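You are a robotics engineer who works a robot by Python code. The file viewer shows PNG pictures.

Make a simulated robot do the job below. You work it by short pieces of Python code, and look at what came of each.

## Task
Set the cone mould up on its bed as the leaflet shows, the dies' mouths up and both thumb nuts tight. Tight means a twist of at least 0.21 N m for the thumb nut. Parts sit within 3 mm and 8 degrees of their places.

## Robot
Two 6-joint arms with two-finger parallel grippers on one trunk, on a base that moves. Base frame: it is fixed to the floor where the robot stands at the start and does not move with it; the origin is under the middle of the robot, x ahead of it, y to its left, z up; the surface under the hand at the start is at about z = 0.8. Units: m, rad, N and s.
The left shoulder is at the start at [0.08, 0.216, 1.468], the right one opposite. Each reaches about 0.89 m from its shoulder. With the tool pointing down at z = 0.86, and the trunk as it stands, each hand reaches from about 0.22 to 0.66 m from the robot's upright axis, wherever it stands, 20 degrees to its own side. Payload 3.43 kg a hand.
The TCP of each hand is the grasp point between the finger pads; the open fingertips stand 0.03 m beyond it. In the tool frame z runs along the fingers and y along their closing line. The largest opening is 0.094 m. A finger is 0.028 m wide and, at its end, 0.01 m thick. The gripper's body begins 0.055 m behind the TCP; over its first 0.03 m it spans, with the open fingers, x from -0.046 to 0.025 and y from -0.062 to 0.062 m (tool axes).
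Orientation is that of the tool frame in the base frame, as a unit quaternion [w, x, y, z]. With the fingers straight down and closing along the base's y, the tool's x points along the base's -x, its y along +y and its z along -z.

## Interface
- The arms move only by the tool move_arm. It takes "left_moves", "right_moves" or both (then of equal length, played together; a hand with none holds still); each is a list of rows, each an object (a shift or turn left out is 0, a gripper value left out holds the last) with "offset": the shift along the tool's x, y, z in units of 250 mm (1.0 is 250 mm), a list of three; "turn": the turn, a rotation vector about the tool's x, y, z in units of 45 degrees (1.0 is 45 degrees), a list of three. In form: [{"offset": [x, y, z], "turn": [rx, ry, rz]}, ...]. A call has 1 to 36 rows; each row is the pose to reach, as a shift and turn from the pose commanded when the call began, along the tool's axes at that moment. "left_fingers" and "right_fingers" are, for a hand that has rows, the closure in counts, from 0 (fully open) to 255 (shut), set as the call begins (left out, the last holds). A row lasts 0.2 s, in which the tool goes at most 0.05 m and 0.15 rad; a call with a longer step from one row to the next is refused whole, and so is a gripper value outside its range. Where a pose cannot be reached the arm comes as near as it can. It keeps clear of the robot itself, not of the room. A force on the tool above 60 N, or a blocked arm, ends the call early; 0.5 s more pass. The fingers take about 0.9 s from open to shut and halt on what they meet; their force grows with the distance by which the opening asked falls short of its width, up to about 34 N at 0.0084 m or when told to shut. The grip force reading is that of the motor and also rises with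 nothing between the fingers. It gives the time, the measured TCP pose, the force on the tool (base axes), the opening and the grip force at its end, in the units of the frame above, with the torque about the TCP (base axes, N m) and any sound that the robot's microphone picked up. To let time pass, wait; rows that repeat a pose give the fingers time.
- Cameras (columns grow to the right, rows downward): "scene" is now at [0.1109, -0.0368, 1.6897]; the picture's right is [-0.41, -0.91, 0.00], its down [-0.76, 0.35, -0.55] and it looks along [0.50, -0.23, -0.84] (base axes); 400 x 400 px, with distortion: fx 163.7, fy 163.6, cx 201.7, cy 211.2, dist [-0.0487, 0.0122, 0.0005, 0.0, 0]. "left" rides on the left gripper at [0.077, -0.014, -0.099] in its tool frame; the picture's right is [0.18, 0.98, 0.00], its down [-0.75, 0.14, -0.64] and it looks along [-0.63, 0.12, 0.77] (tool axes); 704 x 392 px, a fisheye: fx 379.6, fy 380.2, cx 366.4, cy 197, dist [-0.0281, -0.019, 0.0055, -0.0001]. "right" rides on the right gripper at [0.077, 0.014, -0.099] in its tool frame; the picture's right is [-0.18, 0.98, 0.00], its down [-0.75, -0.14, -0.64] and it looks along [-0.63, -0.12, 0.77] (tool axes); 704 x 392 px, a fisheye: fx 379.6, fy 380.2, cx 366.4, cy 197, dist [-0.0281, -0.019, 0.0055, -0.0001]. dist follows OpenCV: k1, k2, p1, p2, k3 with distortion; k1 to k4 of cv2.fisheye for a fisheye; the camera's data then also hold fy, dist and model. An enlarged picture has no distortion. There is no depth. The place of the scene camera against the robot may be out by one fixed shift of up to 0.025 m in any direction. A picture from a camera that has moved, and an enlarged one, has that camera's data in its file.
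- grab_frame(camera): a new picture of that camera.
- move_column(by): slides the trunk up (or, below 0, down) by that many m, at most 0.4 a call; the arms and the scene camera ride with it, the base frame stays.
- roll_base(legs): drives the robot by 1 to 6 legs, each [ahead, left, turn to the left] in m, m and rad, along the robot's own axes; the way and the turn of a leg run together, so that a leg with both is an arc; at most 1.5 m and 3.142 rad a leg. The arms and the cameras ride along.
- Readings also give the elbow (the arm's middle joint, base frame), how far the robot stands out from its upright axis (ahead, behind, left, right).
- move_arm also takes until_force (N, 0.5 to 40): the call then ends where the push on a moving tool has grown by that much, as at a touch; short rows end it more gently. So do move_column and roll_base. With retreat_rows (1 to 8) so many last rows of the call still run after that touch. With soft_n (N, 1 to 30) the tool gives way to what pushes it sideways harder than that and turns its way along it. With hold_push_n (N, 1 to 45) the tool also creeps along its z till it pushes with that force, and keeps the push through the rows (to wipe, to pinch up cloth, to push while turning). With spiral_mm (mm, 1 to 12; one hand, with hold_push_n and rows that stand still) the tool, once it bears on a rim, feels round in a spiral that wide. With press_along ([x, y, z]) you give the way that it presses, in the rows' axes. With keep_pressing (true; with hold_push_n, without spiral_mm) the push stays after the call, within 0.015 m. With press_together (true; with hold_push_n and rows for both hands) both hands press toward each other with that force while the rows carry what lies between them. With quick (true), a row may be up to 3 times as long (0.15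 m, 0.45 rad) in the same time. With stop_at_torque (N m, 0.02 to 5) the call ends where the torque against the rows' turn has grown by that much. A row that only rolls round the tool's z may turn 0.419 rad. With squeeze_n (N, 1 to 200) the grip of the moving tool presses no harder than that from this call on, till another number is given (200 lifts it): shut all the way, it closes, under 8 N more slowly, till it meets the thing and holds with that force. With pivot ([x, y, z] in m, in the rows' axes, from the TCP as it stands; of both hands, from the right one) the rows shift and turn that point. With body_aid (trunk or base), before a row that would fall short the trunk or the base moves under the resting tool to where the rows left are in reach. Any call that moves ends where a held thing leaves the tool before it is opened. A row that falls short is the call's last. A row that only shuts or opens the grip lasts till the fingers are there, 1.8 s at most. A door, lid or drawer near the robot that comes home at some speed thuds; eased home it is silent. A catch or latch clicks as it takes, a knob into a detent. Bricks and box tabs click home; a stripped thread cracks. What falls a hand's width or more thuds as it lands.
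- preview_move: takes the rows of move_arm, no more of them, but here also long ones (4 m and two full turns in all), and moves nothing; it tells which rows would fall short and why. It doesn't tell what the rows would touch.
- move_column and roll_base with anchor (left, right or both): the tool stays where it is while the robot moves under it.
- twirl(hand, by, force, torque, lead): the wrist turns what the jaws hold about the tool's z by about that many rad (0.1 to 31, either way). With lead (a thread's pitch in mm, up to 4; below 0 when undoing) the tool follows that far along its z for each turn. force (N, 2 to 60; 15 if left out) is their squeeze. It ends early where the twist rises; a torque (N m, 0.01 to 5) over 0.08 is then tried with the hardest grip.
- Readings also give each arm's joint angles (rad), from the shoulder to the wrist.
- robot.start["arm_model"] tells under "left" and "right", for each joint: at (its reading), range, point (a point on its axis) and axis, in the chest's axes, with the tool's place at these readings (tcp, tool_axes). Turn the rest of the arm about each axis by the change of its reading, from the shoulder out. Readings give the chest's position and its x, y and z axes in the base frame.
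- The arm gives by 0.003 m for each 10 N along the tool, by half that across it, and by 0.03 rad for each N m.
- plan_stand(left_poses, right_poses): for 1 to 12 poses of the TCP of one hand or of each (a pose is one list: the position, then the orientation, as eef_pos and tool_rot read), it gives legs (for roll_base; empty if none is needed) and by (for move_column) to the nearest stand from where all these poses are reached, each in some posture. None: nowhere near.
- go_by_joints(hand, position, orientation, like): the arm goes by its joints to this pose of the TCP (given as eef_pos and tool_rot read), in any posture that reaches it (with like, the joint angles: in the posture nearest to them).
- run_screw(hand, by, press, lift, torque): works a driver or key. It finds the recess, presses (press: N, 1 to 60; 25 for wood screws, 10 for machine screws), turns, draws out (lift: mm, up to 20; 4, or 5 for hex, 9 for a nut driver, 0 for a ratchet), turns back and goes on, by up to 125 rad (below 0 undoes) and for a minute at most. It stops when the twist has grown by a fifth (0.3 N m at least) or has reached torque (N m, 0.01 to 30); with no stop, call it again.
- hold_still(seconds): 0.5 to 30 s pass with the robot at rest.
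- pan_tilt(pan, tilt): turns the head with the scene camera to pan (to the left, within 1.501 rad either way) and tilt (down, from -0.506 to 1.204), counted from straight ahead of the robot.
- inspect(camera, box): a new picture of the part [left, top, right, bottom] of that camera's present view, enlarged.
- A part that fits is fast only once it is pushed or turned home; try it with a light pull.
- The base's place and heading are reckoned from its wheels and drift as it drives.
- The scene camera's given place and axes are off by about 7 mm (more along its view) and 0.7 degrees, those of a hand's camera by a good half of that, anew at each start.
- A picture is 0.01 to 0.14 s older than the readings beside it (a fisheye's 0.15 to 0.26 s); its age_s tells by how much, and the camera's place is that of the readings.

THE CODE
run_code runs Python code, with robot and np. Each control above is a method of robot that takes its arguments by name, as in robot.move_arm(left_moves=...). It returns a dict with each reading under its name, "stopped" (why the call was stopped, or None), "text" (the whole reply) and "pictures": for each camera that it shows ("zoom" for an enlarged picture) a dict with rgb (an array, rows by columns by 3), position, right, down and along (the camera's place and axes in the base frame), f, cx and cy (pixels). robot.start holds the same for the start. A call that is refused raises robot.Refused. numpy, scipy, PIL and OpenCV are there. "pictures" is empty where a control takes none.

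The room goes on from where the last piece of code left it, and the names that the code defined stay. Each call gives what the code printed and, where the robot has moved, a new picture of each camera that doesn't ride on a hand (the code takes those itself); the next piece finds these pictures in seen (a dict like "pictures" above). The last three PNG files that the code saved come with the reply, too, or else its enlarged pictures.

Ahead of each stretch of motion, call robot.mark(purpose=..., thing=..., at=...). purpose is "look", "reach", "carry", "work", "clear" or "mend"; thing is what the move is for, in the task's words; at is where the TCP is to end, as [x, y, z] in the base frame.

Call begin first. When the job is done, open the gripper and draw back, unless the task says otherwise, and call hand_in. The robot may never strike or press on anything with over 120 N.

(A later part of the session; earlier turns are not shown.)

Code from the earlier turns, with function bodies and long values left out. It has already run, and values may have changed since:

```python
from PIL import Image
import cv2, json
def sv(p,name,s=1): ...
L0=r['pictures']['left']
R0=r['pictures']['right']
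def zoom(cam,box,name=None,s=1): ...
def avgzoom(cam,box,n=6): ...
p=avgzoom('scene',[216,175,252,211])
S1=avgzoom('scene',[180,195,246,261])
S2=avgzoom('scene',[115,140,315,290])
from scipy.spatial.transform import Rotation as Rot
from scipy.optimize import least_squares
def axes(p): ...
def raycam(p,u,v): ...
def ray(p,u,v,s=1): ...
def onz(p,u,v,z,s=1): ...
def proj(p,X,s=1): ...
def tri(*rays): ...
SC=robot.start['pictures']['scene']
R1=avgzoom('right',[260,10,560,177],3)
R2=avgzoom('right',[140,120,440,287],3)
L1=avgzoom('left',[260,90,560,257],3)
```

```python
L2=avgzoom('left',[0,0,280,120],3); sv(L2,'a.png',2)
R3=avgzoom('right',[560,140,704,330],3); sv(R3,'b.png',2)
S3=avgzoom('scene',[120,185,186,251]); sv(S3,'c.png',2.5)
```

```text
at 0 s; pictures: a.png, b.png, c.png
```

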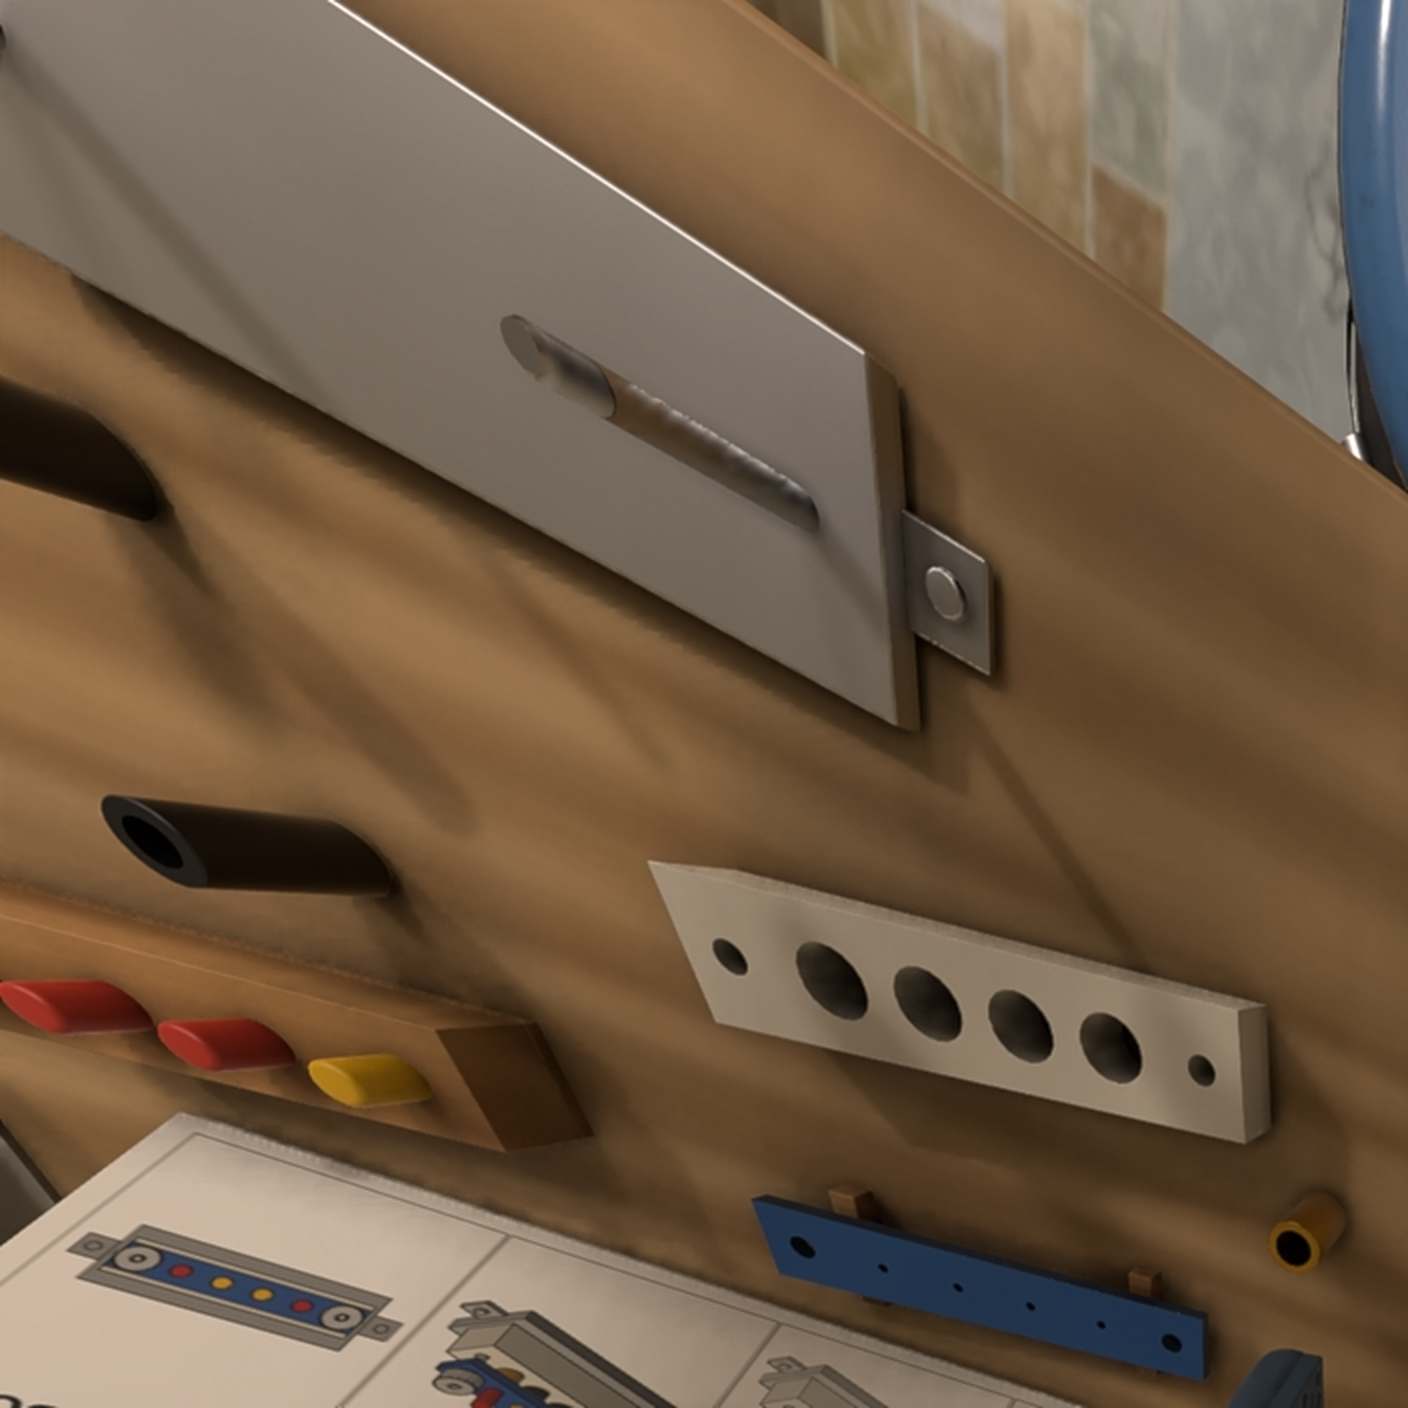

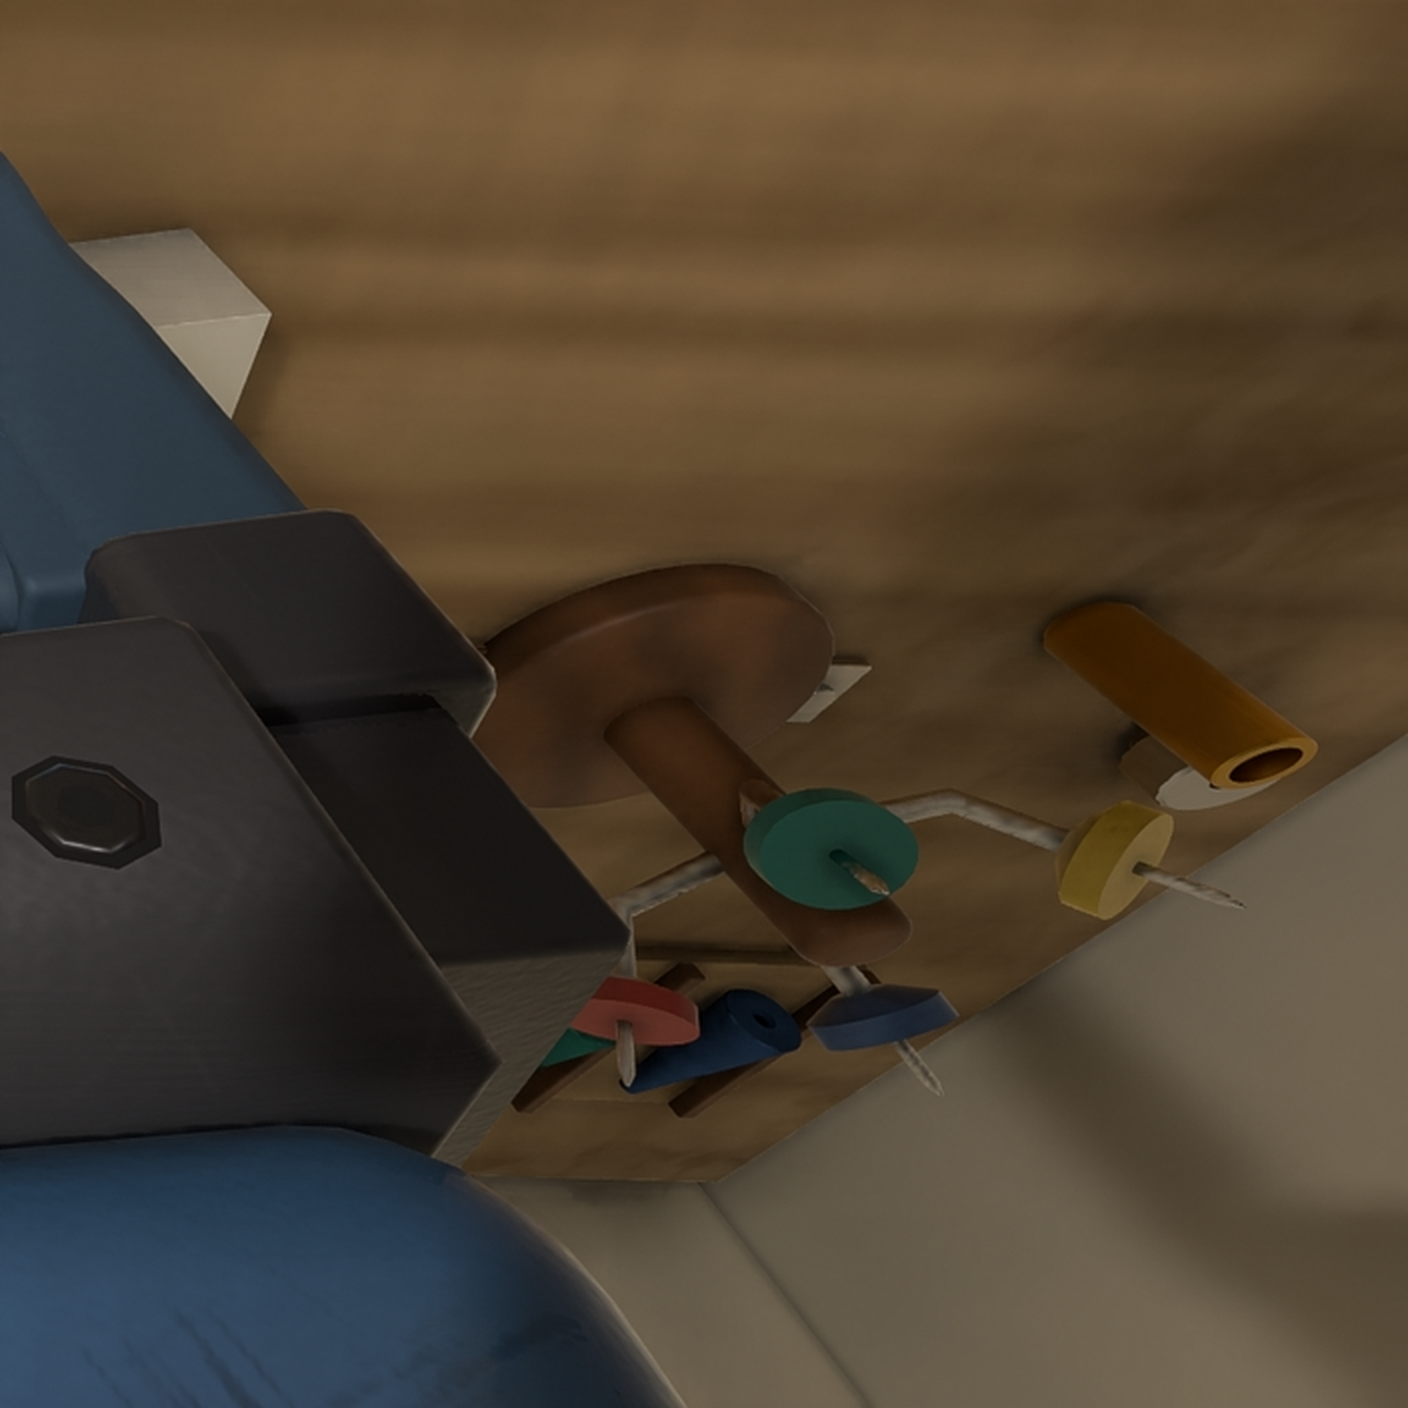

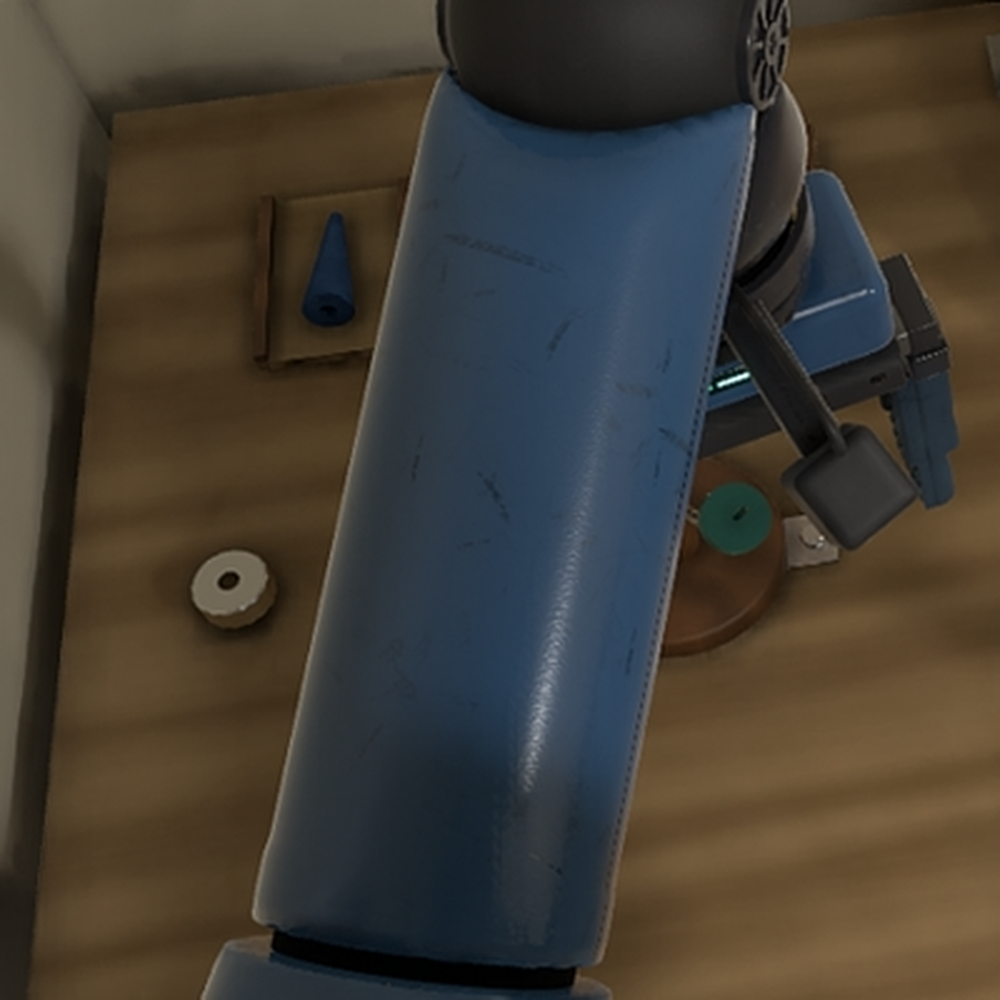

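```python
for p in (S1,S2,S3,SC): p['cam']='scene'; p['vid']='s0'
for p in (L0,L1,L2): p['cam']='left'; p['vid']='l0'
for p in (R0,R1,R2,R3): p['cam']='right'; p['vid']='r0'
OBS=[]
def ob(name,p,u,v,s=1,sig=0.0008):
    OBS.append(dict(n=name,cam=p['cam'],vid=p['vid'],o=np.array(p['position'],float),R=axes(p),d=raycam(p,(u+.5)/s-.5,(v+.5)/s-.5),sig=sig))
for n,l in dict(
 bedFL=[(S1,628,805,2.5),(L2,865,353,2),(R1,1182,600,2)],
 bedBL=[(S1,583,635,2.5),(L2,895,722,2)],
 boltL=[(S1,572,729,2.5),(L2,942,594,2),(R1,1172,763,2)],
 blkFR=[(S1,705,441,2.5),(L2,648,861,2),(R1,751,1187,2)],
 blkBR=[(S1,656,360,2.5),(L2,717,1022,2),(R1,756,1311,2)],
 blkFL=[(S1,282,602,2.5),(L2,1238,1008,2),(R3,271,315,2)],
 blkBL=[(S1,242,514,2.5),(L2,1245,1143,2)],
 blkFRb=[(S1,696,480,2.5),(R1,732,1108,2),(L2,742,871,2)],
 blkFLb=[(S1,286,638,2.5),(R3,190,229,2),(L2,1267,1004,2)],
 blkhR=[(S1,649,412,2.5),(L2,730,957,2),(R1,810,1245,2)],
 blkhL=[(S1,295.5,545,2.5),(L2,1202,1070,2)],
 blkh4=[(S1,579,438.5,2.5),(L2,832,981,2),(R1,940,1230,2)],
 black2=[(S1,959,269,2.5),(L2,153,842,2),(R1,246,1364,2)],
 brass1=[(S1,159,449,2.5),(L2,1294,1247,2)],
 barhL=[(S1,253,298.5,2.5),(L2,1172,1343,2)],
 barhR=[(S1,593,204,2.5),(L2,803,1247,2)],
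 studL=[(S1,677,639,2.5),(L2,520,342,2)],
 rackFL=[(S1,836,236,2.5),(L2,436,1030,2),(R2,1022,905,2)],
 pin1=[(S1,870,159,2.5),(L2,335,1080,2)],
 pin2=[(S1,955,133,2.5),(L2,189,1044,2)],
 spikeY=[(L1,766,790,2),(R3,1246,907,2)],
 spikeB=[(L1,578,1040,2),(R3,943,1094,2)],
 spikeR=[(L1,242,931,2),(R3,629,1087,2)],
 coneB=[(L1,699,1133,2),(R3,764,1020,2),(S3,328,311,2.5)],
 ).items():
    for a in l: ob(n,*a)
CAL={c:np.zeros(6) for c in ('scene','left','right')}
PTS={}; VE={}
def BA(extra=None,verbose=True,vs=(0.0004,0.0007)):
    names=sorted({o['n'] for o in OBS if sum(q['n']==o['n'] for q in OBS)>1}); ob_=[o for o in OBS if o['n'] in names]
    vids=sorted({o['vid'] for o in ob_}); cams=['scene','left','right']
    X0=[PTS[n] if n in PTS else tri(*[(o['o'],o['R']@o['d']) for o in ob_ if o['n']==n])[0] for n in names]
    x0=np.r_[np.concatenate([CAL[c] for c in cams]),np.zeros(6*len(vids)),np.ravel(X0)]
    ci=np.array([cams.index(o['cam']) for o in ob_]); vi=np.array([vids.index(o['vid']) for o in ob_]); pi=np.array([names.index(o['n']) for o in ob_])
    O=np.array([o['o'] for o in ob_]); RR=np.array([o['R'] for o in ob_]); D=np.array([o['d'] for o in ob_]); SG=np.array([o['sig'] for o in ob_])
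    nv=len(vids)
    def res(x,full=False):
        C=x[:18].reshape(3,6); V=x[18:18+6*nv].reshape(-1,6); X=x[18+6*nv:].reshape(-1,3)
        o=O+np.einsum('nij,nj->ni',RR,C[ci,:3])+V[vi,:3]
        d=Rot.from_rotvec(V[vi,3:]).apply(np.einsum('nij,nj->ni',RR,Rot.from_rotvec(C[ci,3:]).apply(D)))
        w=X[pi]-o; L=np.linalg.norm(w,axis=1)
        e=np.cross(w/L[:,None],d)
        if full: return np.linalg.norm(e,axis=1)*L
        r=[(e/SG[:,None]).ravel(),C[0,:3]/0.015,C[0,3:]/0.008,C[1:,:3].ravel()/0.0025,C[1:,3:].ravel()/0.0045,V[:,:3].ravel()/vs[0],V[:,3:].ravel()/vs[1]]
        if extra: r.append(np.array(extra(dict(zip(names,X)),dict(zip(cams,C)))))
        return np.concatenate(r)
    s=least_squares(res,x0,x_scale=0.001,loss='soft_l1',f_scale=2.0)
    x=s.x; cov=np.sqrt(np.diag(np.linalg.inv(s.jac.T@s.jac)))
    for i,c in enumerate(cams):
        CAL[c]=x[6*i:6*i+6]; print(c,CAL[c],'+-',cov[6*i:6*i+6])
    for i,v in enumerate(vids): VE[v]=x[18+6*i:24+6*i]
    e=res(x,True)
    for i,n in enumerate(names):
        PTS[n]=x[18+6*nv+3*i:][:3]
        if verbose is True or (verbose and any(n.startswith(k) for k in verbose)): print(n,PTS[n],cov[18+6*nv+3*i:][:3],np.round(e[pi==i]*1000,2))
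    print('cost',s.cost)
def same_z(P,ns,s=0.0003):
    z=np.array([P[n][2] for n in ns if n in P]); return list((z-z.mean())/s) if len(z)>1 else []
def ex(P,C):
    r=same_z(P,['blkFR','blkBR','blkFL','blkBL','blkhR','blkhL','blkh4'])+same_z(P,['bedFL','bedBL'])+same_z(P,['black2','brass1'])+same_z(P,['barhL','barhR'])+same_z(P,['blkFRb','blkFLb'])
    return r
BA(ex)
```

```text
scene [ 0.0087  0.0165 -0.0086 -0.0045  0.0022 -0.0028] +- [0.0049 0.0051 0.0064 0.0051 0.005  0.0031]
left [-0.0002 -0.0008  0.0016  0.001  -0.0033 -0.0027] +- [0.0022 0.0022 0.0021 0.0033 0.0031 0.0028]
right [ 0.0002  0.0012 -0.0013 -0.002   0.0001  0.0007] +- [0.0024 0.0021 0.002  0.0034 0.0032 0.0027]
barhL [ 0.5918 -0.2328  0.8227] [0.0035 0.0022 0.0041] [0.14 0.02]
barhR [ 0.5762 -0.3832  0.8227] [0.0034 0.0029 0.004 ] [0.34 0.07]
bedBL [ 0.4045 -0.2903  0.8135] [0.0023 0.0021 0.0036] [0.76 0.13]
bedFL [ 0.3382 -0.2736  0.8133] [0.0021 0.002  0.0036] [0.22 0.09 0.03]
black2 [ 0.4717 -0.4925  0.8499] [0.0027 0.0032 0.0035] [0.17 0.35 0.18]
blkBL [ 0.4974 -0.1877  0.8339] [0.0027 0.002  0.0035] [0.36 0.04]
blkBR [ 0.4927 -0.3667  0.8338] [0.0027 0.0024 0.0035] [0.59 0.21 0.14]
blkFL [ 0.4557 -0.1866  0.8339] [0.0025 0.002  0.0035] [0.92 0.46 0.52]
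blkFLb [ 0.4558 -0.1866  0.802 ] [0.0025 0.002  0.0038] [0.88 0.39 0.28]
blkFR [ 0.4512 -0.3655  0.8339] [0.0025 0.0024 0.0035] [0.8  0.02 0.1 ]
blkFRb [ 0.4515 -0.3654  0.8018] [0.0025 0.0024 0.0038] [1.35 0.39 1.11]
blkh4 [ 0.473  -0.3216  0.834 ] [0.0026 0.0022 0.0035] [0.15 0.08 0.06]
blkhL [ 0.4762 -0.2009  0.8339] [0.0026 0.002  0.0035] [0.17 0.02]
blkhR [ 0.4723 -0.3525  0.8339] [0.0026 0.0023 0.0035] [0.23 0.12 0.07]
boltL [ 0.3745 -0.27    0.8086] [0.0022 0.002  0.0037] [0.16 0.47 0.38]
brass1 [ 0.5274 -0.1664  0.8499] [0.0029 0.002  0.0035] [0.72 0.07]
coneB [0.8098 0.0673 0.8165] [0.0063 0.0041 0.0049] [0.15 0.16 0.4 ]
pin1 [ 0.53   -0.4848  0.8552] [0.0031 0.0035 0.0037] [0.42 0.1 ]
pin2 [ 0.5271 -0.5242  0.8551] [0.0031 0.0038 0.0037] [0.25 0.07]
rackFL [ 0.5131 -0.4634  0.8357] [0.0029 0.003  0.0036] [1.04 0.09 0.09]
spikeB [ 0.6854 -0.0054  0.8995] [0.0046 0.0031 0.0037] [0.17 0.51]
spikeR [ 0.6649 -0.0847  0.9002] [0.0042 0.0025 0.0034] [0.03 0.08]
spikeY [0.6065 0.0151 0.8995] [0.0038 0.0032 0.0036] [0.05 0.18]
studL [ 0.3663 -0.3007  0.8823] [0.0021 0.0023 0.0034] [1.1  0.15]
cost 21.302714715799574
at 0 s; pictures: none, as the robot has not moved
```

```python
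from scipy.ndimage import map_coordinates, gaussian_filter
def cor(p):
    q=dict(p); R=axes(p); C=CAL[p['cam']]; V=VE.get(p.get('vid'),np.zeros(6))
    q['position']=np.array(p['position'])+R@C[:3]+V[:3]
    R2_=Rot.from_rotvec(V[3:]).as_matrix()@R@Rot.from_rotvec(C[3:]).as_matrix()
    q['right'],q['down'],q['along']=R2_.T; return q
def samp(q,X):
    uv=proj(q,X.reshape(-1,3)); im=np.asarray(q['rgb'],float)
    return np.stack([map_coordinates(im[...,c],[uv[:,1],uv[:,0]],order=3,cval=0) for c in range(3)],-1).reshape(X.shape[:-1]+(3,))
def ortho(p,c,half,n=400):
    q=cor(p); g=(np.arange(n)+.5)/n*2*half-half
    X=np.zeros((n,n,3)); X[...,0]=c[0]-g[:,None]; X[...,1]=c[1]-g[None,:]; X[...,2]=c[2]
    return np.clip(samp(q,X),0,255).astype(np.uint8)
DBG=[]
def circ(p,c,r,w=None,arc=None,fixr=False,name=None,it=3,sig=0.0005,gain=1.0):
    q=cor(p); c=np.array(c,float); w=w or r*0.3
    a=np.linspace(0,2*np.pi,90,endpoint=False) if arc is None else np.radians(np.linspace(arc[0],arc[1],70))
    for k in range(it):
        t=np.linspace(-w,w,61); U=np.c_[np.cos(a),np.sin(a),0*a]
        X=c+U[:,None,:]*(r+t)[None,:,None]
        I=np.sqrt(np.clip(samp(q,X),0,None)+5); I=gaussian_filter(I,(0.6,1.2,0),mode='nearest'); G=np.linalg.norm(np.gradient(I,axis=1),axis=2)
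        j=G[:,2:-2].argmax(1)+2; E=X[np.arange(len(a)),j]
        f=(lambda x:np.hypot(E[:,0]-x[0],E[:,1]-x[1])-(r if fixr else x[2]))
        s=least_squares(f,[c[0],c[1],r],loss='cauchy',f_scale=max(w*0.08,0.00008),x_scale=0.001)
        c[:2]=s.x[:2]; r=r if fixr else s.x[2]; w=max(w*0.6,0.0005)
    h=r*1.8; im=np.clip(ortho(p,c,h,200)*gain,0,255).astype(np.uint8).copy()
    for e in E: cv2.circle(im,(int((c[1]-e[1]+h)/2/h*200),int((c[0]-e[0]+h)/2/h*200)),0,(0,255,0),-1)
    cv2.putText(im,str(name or ''),(2,12),0,0.45,(255,255,0)); DBG.append(im)
    uv=proj(q,c)
    if name and not name.startswith('_'):
        OBS[:]=[o for o in OBS if not(o['n']==name and o['vid']==p['vid'])]; ob(name,p,*uv,sig=sig)
    print(name,p['vid'],c,'dia %.2f'%(2000*r),'mad %.3f'%(1000*np.median(abs(s.fun))))
    return c,r
def dbg(fn='a.png',w=6):
    l=list(DBG); DBG.clear()
    w=min(w,len(l))
    while len(l)%w: l.append(np.zeros_like(l[0]))
    Image.fromarray(np.vstack([np.hstack(l[i:i+w]) for i in range(0,len(l),w)])).save(fn)
def oz(p,u,v,z,s=1): return onz(cor(p),u,v,z,s)
hL,hR=PTS['blkhL'],PTS['blkhR']
for p in (S1,L2):
    circ(p,hL,0.004,name='blkhL');circ(p,hR,0.004,name='blkhR')
    for i in range(4): circ(p,(hL+hR)/2+(hR-hL)/0.1516*0.03*(i-1.5),0.0105,name='blkh%d'%(i+1))
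circ(R1,hR,0.004,name='blkhR');circ(R1,PTS['blkh4'],0.0105,name='blkh4')
circ(R1,oz(R1,143,1106,0.85,2),0.0098,w=0.0015,name='black1');circ(R1,PTS['black2'],0.0098,w=0.0015,name='black2')
circ(L2,PTS['black2'],0.0055,w=0.0015,name='black2');circ(S1,PTS['black2'],0.0055,w=0.0015,name='black2')
for p in (S1,L2):
    circ(p,PTS['brass1'],0.007,w=0.0015,name='brass1')
    circ(p,PTS['barhL'],0.0045,name='barhL');circ(p,PTS['barhR'],0.0045,name='barhR')
    a,b=PTS['barhL'],PTS['barhR']
    for i in range(4): circ(p,(a+b)/2+(b-a)/0.1516*0.03*(i-1.5),0.002,w=0.0012,name='barh%d'%(i+1))
circ(S3,oz(S3,229,581,0.815,2.5),0.016,name='nutL')
circ(S3,oz(S3,229,581,0.815,2.5),0.004,name='_nutL')
circ(R1,oz(R1,251,887,0.8823,2),0.0025,name='studR')
circ(L2,PTS['studL'],0.0025,name='_studL')
circ(S1,PTS['pin1'],0.007,name='_pin1')
dbg()
print('bed',oz(R1,188,534,0.8134,2),oz(R1,205,867,0.8134,2))
print('nutR',oz(R2,145,868,0.815,2))
for n,(u,v) in dict(lf0=(372,468),lf1=(668,420),corner=(62,390),front0=(200,765),front1=(650,678),wallL=(30,790)).items(): print(n,oz(S2,u,v,0.801,2.5))
print('brass2',oz(R3,1263,764,0.85,2))
S4=avgzoom('scene',[228,180,294,246]); sv(S4,'b.png',2.5)
R4=avgzoom('right',[285,68,345,128],3); sv(R4,'c.png',1.5)
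S4.update(cam='scene',vid='s0'); R4.update(cam='right',vid='r0')
```

```text
blkhL s0 [ 0.4764 -0.201   0.8339] dia 8.74 mad 0.063
blkhR s0 [ 0.4722 -0.3524  0.8339] dia 8.77 mad 0.051
blkh1 s0 [ 0.4756 -0.2318  0.8339] dia 20.14 mad 0.084
blkh2 s0 [ 0.4748 -0.2617  0.8339] dia 20.11 mad 0.065
blkh3 s0 [ 0.4741 -0.2917  0.8339] dia 20.13 mad 0.081
blkh4 s0 [ 0.4732 -0.3216  0.8339] dia 20.07 mad 0.090
blkhL l0 [ 0.4764 -0.2013  0.8339] dia 9.08 mad 0.076
blkhR l0 [ 0.4724 -0.3526  0.8339] dia 9.18 mad 0.094
blkh1 l0 [ 0.4755 -0.2323  0.8339] dia 20.26 mad 0.103
blkh2 l0 [ 0.4748 -0.2621  0.8339] dia 20.32 mad 0.124
blkh3 l0 [ 0.474  -0.292   0.8339] dia 20.38 mad 0.099
blkh4 l0 [ 0.4732 -0.3219  0.8339] dia 20.39 mad 0.140
blkhR r0 [ 0.4724 -0.3524  0.8339] dia 9.28 mad 0.034
blkh4 r0 [ 0.4732 -0.3216  0.834 ] dia 20.54 mad 0.040
black1 r0 [ 0.3916 -0.4919  0.85  ] dia 19.72 mad 0.030
black2 r0 [ 0.4715 -0.4926  0.8499] dia 19.73 mad 0.058
black2 l0 [ 0.472  -0.4933  0.8499] dia 10.89 mad 0.092
black2 s0 [ 0.4717 -0.4928  0.8499] dia 10.69 mad 0.072
brass1 s0 [ 0.5281 -0.1665  0.8499] dia 13.05 mad 0.080
barhL s0 [ 0.5918 -0.2326  0.8227] dia 8.45 mad 0.066
barhR s0 [ 0.5757 -0.3831  0.8227] dia 8.62 mad 0.102
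barh1 s0 [ 0.5886 -0.2634  0.8227] dia 3.02 mad 0.062
barh2 s0 [ 0.5851 -0.293   0.8227] dia 3.23 mad 0.046
barh3 s0 [ 0.5823 -0.3228  0.8227] dia 2.93 mad 0.050
barh4 s0 [ 0.5789 -0.3525  0.8227] dia 3.06 mad 0.043
brass1 l0 [ 0.5278 -0.1668  0.8499] dia 12.98 mad 0.059
barhL l0 [ 0.5918 -0.2332  0.8227] dia 8.37 mad 0.075
barhR l0 [ 0.5762 -0.3834  0.8227] dia 8.53 mad 0.104
barh1 l0 [ 0.5887 -0.2638  0.8227] dia 2.61 mad 0.055
barh2 l0 [ 0.5855 -0.2938  0.8227] dia 2.84 mad 0.088
barh3 l0 [ 0.5826 -0.3233  0.8227] dia 2.98 mad 0.050
barh4 l0 [ 0.5794 -0.3527  0.8227] dia 2.97 mad 0.080
nutL s0 [0.6935 0.1352 0.815 ] dia 30.24 mad 0.121
_nutL s0 [0.6943 0.1354 0.815 ] dia 7.74 mad 0.067
studR r0 [ 0.3302 -0.4467  0.8823] dia 6.02 mad 0.032
_studL l0 [ 0.3666 -0.3009  0.8823] dia 6.03 mad 0.065
_pin1 s0 [ 0.5303 -0.4848  0.8552] dia 13.30 mad 0.114
bed [ 0.2919 -0.4557  0.8134] [ 0.3577 -0.4728  0.8134]
nutR [ 0.4778 -0.6991  0.815 ]
lf0 [ 0.6682 -0.2134  0.801 ]
lf1 [ 0.5734 -0.6216  0.801 ]
corner [0.9756 0.1408 0.801 ]
front0 [0.3861 0.1002 0.801 ]
front1 [ 0.2683 -0.3948  0.801 ]
wallL [0.4351 0.271  0.801 ]
brass2 [0.6321 0.0781 0.85  ]
at 0 s; pictures: a.png, b.png, c.png
```

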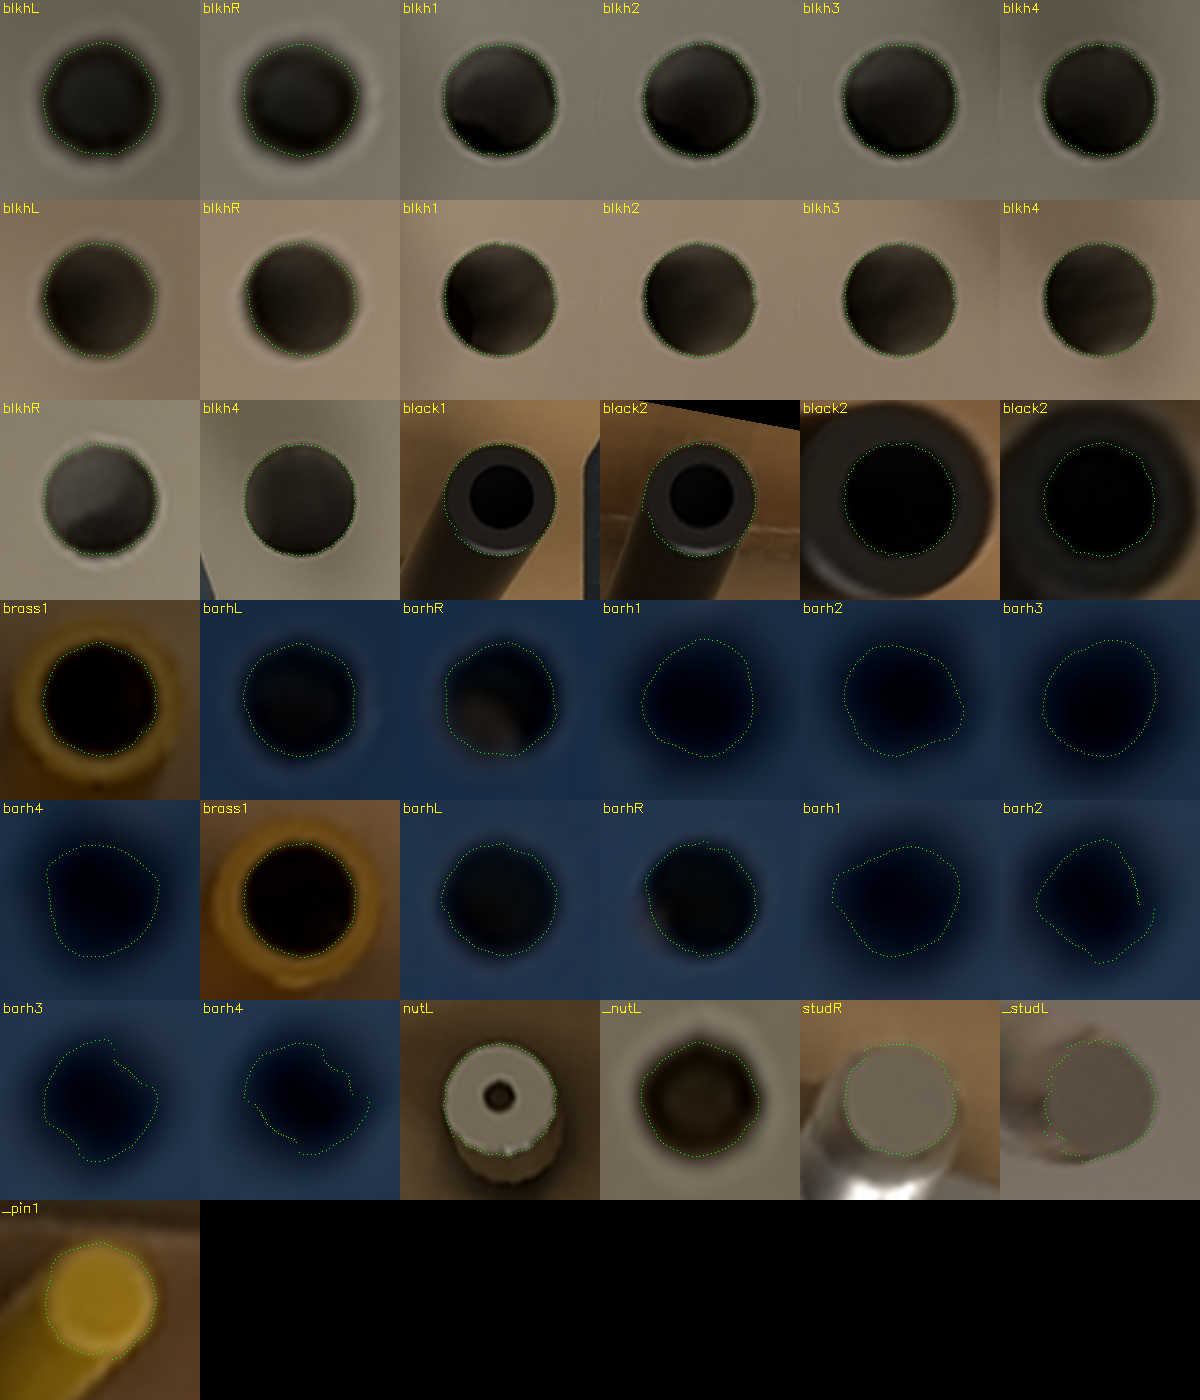

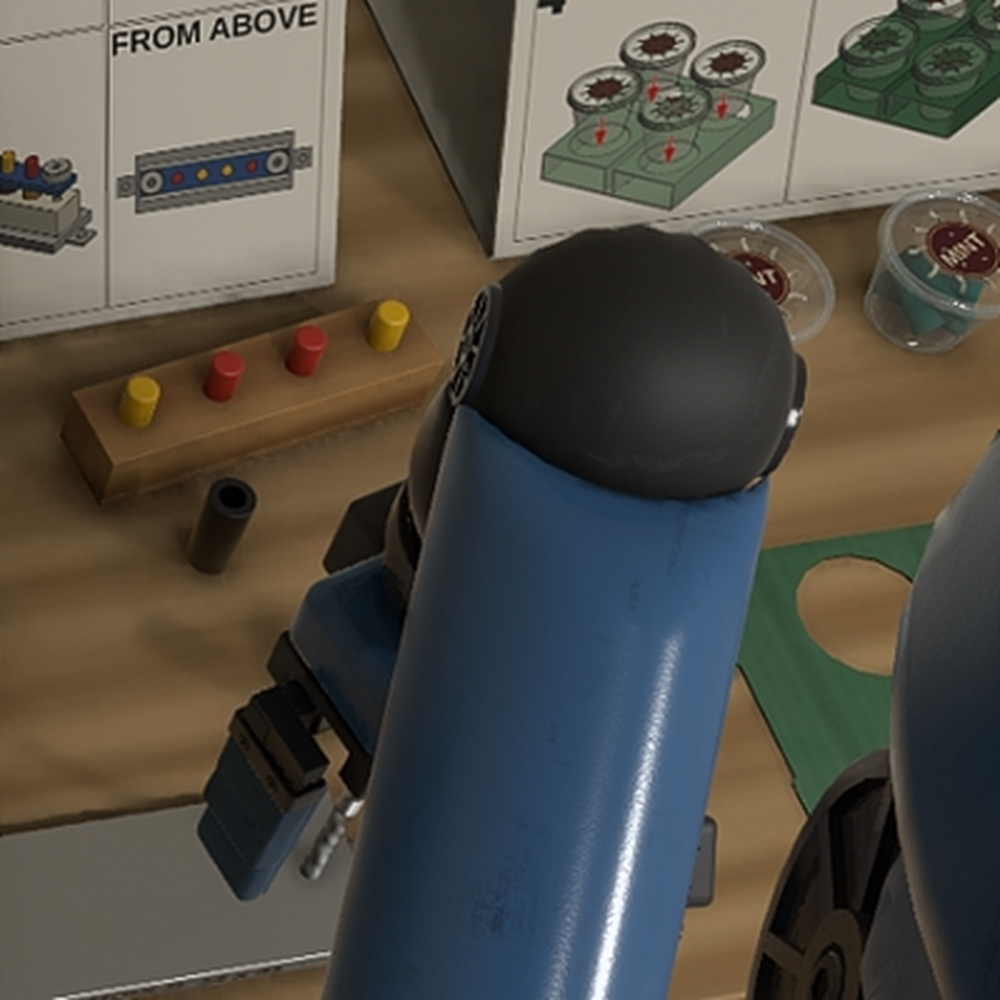

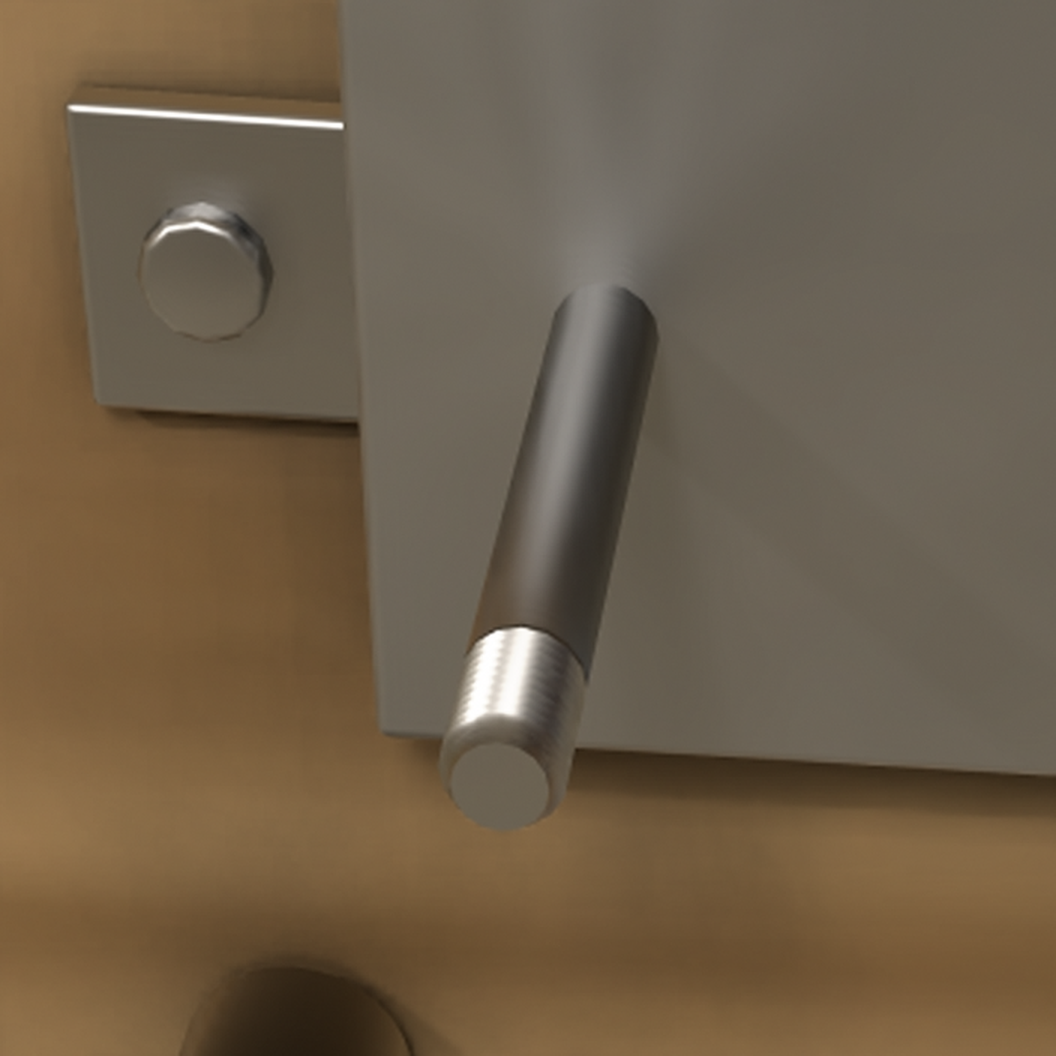

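```python
ST=dict(robot.start)
R_DOWN=np.diag([-1.,1,-1])
def Rz(deg): return Rot.from_euler('z',deg,degrees=True).as_matrix()@R_DOWN
def q2R(q): return Rot.from_quat([q[1],q[2],q[3],q[0]]).as_matrix()
def R2q(R): q=Rot.from_matrix(R).as_quat(); return [q[3],q[0],q[1],q[2]]
def meas(h): return np.array(ST[h+'_eef_pos'],float),q2R(ST[h+'_tool_rot'])
CMD={'left':(np.array([0.4972,-0.0628,1.0516]),Rz(0)),'right':(np.array([0.2973,-0.4033,1.0007]),Rz(0))}
def cnt(w): return int(round(np.clip(255*(1-w/0.094),0,255)))
def path(h,wps,v=0.2,w=0.65,n=None,blend=0.03):
    p0,R0_=CMD[h]; P=[p0]+[np.array(a[0],float) for a in wps]
    Rs=[R0_]
    for a in wps: Rs.append(None if a[1] is None else (Rz(a[1]) if np.ndim(a[1])==0 else a[1]))
    if Rs[-1] is None: Rs[-1]=[r for r in Rs if r is not None][-1]
    L=np.r_[0,np.cumsum([np.linalg.norm(P[i+1]-P[i])+1e-6 for i in range(len(wps))])]
    k=[i for i,r in enumerate(Rs) if r is not None]
    rv=[np.zeros(3)]
    for a,b in zip(k[:-1],k[1:]):
        x=Rot.from_matrix(R0_.T@Rs[b]).as_rotvec(); nx=np.linalg.norm(x)
        if nx>1e-6 and np.linalg.norm(x*(1-2*np.pi/nx)-rv[-1])<np.linalg.norm(x-rv[-1]): x=x*(1-2*np.pi/nx)
        rv.append(x)
    rv=np.array(rv); Q=np.c_[np.array(P),np.stack([np.interp(L,L[k],rv[:,j]) for j in range(3)],1)]
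    D=[Q[0]]
    for i in range(1,len(Q)-1):
        la,lb=L[i]-L[i-1],L[i+1]-L[i]; fa=min(blend/la,0.5); fb=min(blend/lb,0.5)
        A=Q[i]+(Q[i-1]-Q[i])*fa; B=Q[i]+(Q[i+1]-Q[i])*fb
        for t in np.linspace(0,1,15): D.append((1-t)**2*A+2*t*(1-t)*Q[i]+t*t*B)
    D=np.array(D+[Q[-1]]); dd=np.diff(D,axis=0)
    T=np.r_[0,np.cumsum(np.maximum(np.linalg.norm(dd[:,:3],axis=1)/v,np.linalg.norm(dd[:,3:],axis=1)/w)+1e-9)]
    def wt(n): return np.minimum(1,np.minimum(np.arange(n)+.7,np.arange(n)[::-1]+.55)/2.2)
    m=1
    while wt(m).sum()*0.2<T[-1]: m+=1
    m=max(m,n or 0); s=np.cumsum(wt(m)); s=s/s[-1]*T[-1]
    O=np.stack([np.interp(s,T,D[:,j]) for j in range(6)],1)
    rows=[dict(offset=(R0_.T@(o[:3]-p0)/0.25).tolist(),turn=(o[3:]/(np.pi/4)).tolist()) for o in O]
    return rows,(P[-1],Rs[-1])
def yaw(R): return float(np.degrees(np.arctan2(-R[0,1],R[1,1])))
def upd(r,hs=('left','right'),full=False):
    ST.update({k:v for k,v in r.items() if k!='pictures'})
    if full: print(r['text']); return r
    for h in hs:
        p,R=meas(h); print('t',r.get('t'),h,p,'yaw %.1f'%yaw(R),'zax',R[:2,2],'cmd',CMD[h][0],'F',r[h+'_contact_force'],'T',r[h+'_torque'],'open',r[h+'_opening'],r[h+'_grip_force'],'chest',r['chest position'])
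    known=('t:','left_','right_','trunk travel','robot x','stands out','chest ','head pan')
    print(' | '.join(l for l in r['text'].split('\n') if not l.startswith(known)),'| stopped:',r['stopped'])
    return r
def go(h,wps,f=None,v=0.2,w=0.65,n=None,blend=0.03,**kw):
    rows,end=path(h,wps,v,w,n,blend); a={h+'_moves':rows}
    if f is not None: a[h+'_fingers']=cnt(f)
    r=robot.move_arm(**a,**kw); ST.update({k:v for k,v in r.items() if k!='pictures'})
    CMD[h]=end if not r['stopped'] else (meas(h)[0],end[1])
    return upd(r,(h,))
def go2(wl,wr,fl=None,fr=None,v=0.2,w=0.65,blend=0.03,pre=False,**kw):
    n=max(len(path('left',wl,v,w,None,blend)[0]),len(path('right',wr,v,w,None,blend)[0]))
    a,ea=path('left',wl,v,w,n,blend); b,eb=path('right',wr,v,w,n,blend)
    if pre: print(robot.preview_move(left_moves=a,right_moves=b)['text']); return
    if fl is not None: kw['left_fingers']=cnt(fl)
    if fr is not None: kw['right_fingers']=cnt(fr)
    r=robot.move_arm(left_moves=a,right_moves=b,**kw); CMD['left']=ea; CMD['right']=eb
    return upd(r)
def prev(h,wps,**k):
    rows,_=path(h,wps,**k); print(len(rows),robot.preview_move(**{h+'_moves':rows})['text'])
def grip(h,w,**kw):
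    return upd(robot.move_arm(**{h+'_moves':[dict(offset=[0,0,0])],h+'_fingers':cnt(w)},**kw),(h,))
def mark(purpose,thing,at): robot.mark(purpose=purpose,thing=thing,at=[float(x) for x in at])
def frame(cam,vid):
    p=robot.grab_frame(camera=cam)['pictures'][cam]; p.update(cam=cam,vid=vid); return p
def zat(F,X,half,n=2):
    u,v=proj(cor(F),np.array(X,float)); H,W=F['rgb'].shape[:2]
    box=[int(max(0,u-half)),int(max(0,v-half)),int(min(W,u+half)),int(min(H,v+half))]
    p=avgzoom(F['cam'],box,n); p.update(cam=F['cam'],vid=F['vid']); return p
# finger-tip corners in the tool frame
def tool_hit(p,u,v,s,h,ax,val,pose=None):
    P_,R=pose or CMD[h]; o,d=ray(p,u,v,s); o=R.T@(o-P_); d=R.T@d; return o+d*(val-o[ax])/d[ax]
print(tool_hit(R2,592,395,2,'right',1,-0.047),tool_hit(R2,692,617,2,'right',1,-0.047),tool_hit(R1,975,762,2,'right',1,0.047),tool_hit(R1,966,1005,2,'right',1,0.047))
print(tool_hit(L1,1022,562,2,'left',1,0.047),tool_hit(L1,915,788,2,'left',1,0.047),tool_hit(L0,373,147,1.5,'left',1,-0.047),tool_hit(L0,372,235,1.5,'left',1,-0.047))
blk=(PTS['blkhL']+PTS['blkhR'])/2
prev('right',[([blk[0],blk[1],0.92],88.5)])
prev('left',[([0.359,-0.33,0.88],-104.3)])
print(robot.plan_stand(left_poses=[[0.359,-0.33,0.878]+R2q(Rz(-104)),[0.694,0.135,0.833]+R2q(Rz(-104)),[0.632,0.078,0.866]+R2q(Rz(-104))])['text'])
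```

```text
[ 0.0119 -0.047   0.0317] [-0.0154 -0.047   0.0317] [0.0164 0.047  0.0226] [-0.0088  0.047   0.023 ]
[0.0136 0.047  0.0253] [-0.0131  0.047   0.0256] [ 0.0146 -0.047   0.0237] [-0.012  -0.047   0.0242]
14 every row is in reach
16 left hand would fall short: row 12, 13, 14, 15, 16 (row 12: the arm would meet the robot's body; short by 0.011 m and 0.052 rad; no clear posture reaches the last pose from here; it does with the base -0.071 m ahead and -0.071 to the left and the trunk moved by -0.15; with body_aid the robot looks for a place from which the rows are in reach)
legs: [[0.075, -0.075, 0.0], [0.0, 0.0, -0.524]]
by: -0.1
at 0 s; pictures: scene
```

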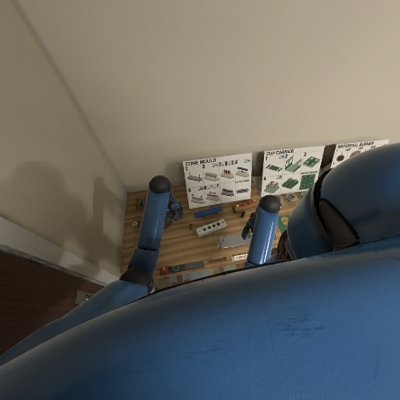

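```python
def ps(l=None,r=None):
    k={}
    if l: k['left_poses']=[list(a[:3])+R2q(Rz(a[3])) for a in l]
    if r: k['right_poses']=[list(a[:3])+R2q(Rz(a[3])) for a in r]
    try: print(l,r,'->',robot.plan_stand(**k)['text'].replace('\n',' '))
    except Exception as e: print('err',e)
ps(l=[(0.359,-0.33,0.878,-104)])
ps(l=[(0.359,-0.33,0.92,-104)])
ps(l=[(0.366,-0.30,0.90,-104)])
ps(l=[(0.40,-0.25,0.90,-104)])
ps(l=[(0.40,-0.20,0.90,-104)])
ps(l=[(0.694,0.135,0.833,-104)])
ps(l=[(0.632,0.078,0.866,-104)])
ps(r=[(0.632,0.078,0.866,76)])
ps(r=[(0.694,0.135,0.833,76)])
ps(r=[(0.48,-0.685,0.833,76)])
ps(r=[(0.52,-0.603,0.875,76)])
ps(r=[(0.584,-0.308,0.84,84)])
ps(r=[(0.348,-0.374,0.94,76),(0.366,-0.30,0.93,76)])
ps(l=[(0.359,-0.33,0.90,-104)],r=[(0.35,-0.65,0.95,76)])
```

```text
[(0.359, -0.33, 0.878, -104)] None -> legs: [[0.075, -0.075, 0.0], [0.0, 0.0, -0.262]] by: -0.1
[(0.359, -0.33, 0.92, -104)] None -> legs: [[0.0, -0.15, 0.0]] by: -0.1
[(0.366, -0.3, 0.9, -104)] None -> legs: [[0.0, -0.15, 0.0]] by: -0.1
[(0.4, -0.25, 0.9, -104)] None -> legs: [[0.075, -0.15, 0.0]] by: 0.0
[(0.4, -0.2, 0.9, -104)] None -> legs: [[0.0, -0.075, 0.0]] by: -0.1
[(0.694, 0.135, 0.833, -104)] None -> legs: [[0.15, 0.0, 0.0]] by: -0.2
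[(0.632, 0.078, 0.866, -104)] None -> legs: [[0.15, 0.0, 0.0]] by: -0.1
None [(0.632, 0.078, 0.866, 76)] -> legs: [[0.075, 0.0, 0.0], [0.0, 0.0, 0.524]] by: -0.1
None [(0.694, 0.135, 0.833, 76)] -> legs: [[0.15, 0.0, 0.0], [0.0, 0.0, 0.524]] by: -0.2
None [(0.48, -0.685, 0.833, 76)] -> legs: [[0.15, -0.15, 0.0]] by: -0.1
None [(0.52, -0.603, 0.875, 76)] -> legs: [[0.15, -0.15, 0.0]] by: 0.0
None [(0.584, -0.308, 0.84, 84)] -> legs: [[0.075, 0.0, 0.0]] by: -0.1
None [(0.348, -0.374, 0.94, 76), (0.366, -0.3, 0.93, 76)] -> legs: [] by: 0.0
[(0.359, -0.33, 0.9, -104)] [(0.35, -0.65, 0.95, 76)] -> legs: [[0.075, -0.15, 0.0], [0.0, 0.0, -0.262]] by: 0.0
at 0 s; pictures: scene
```

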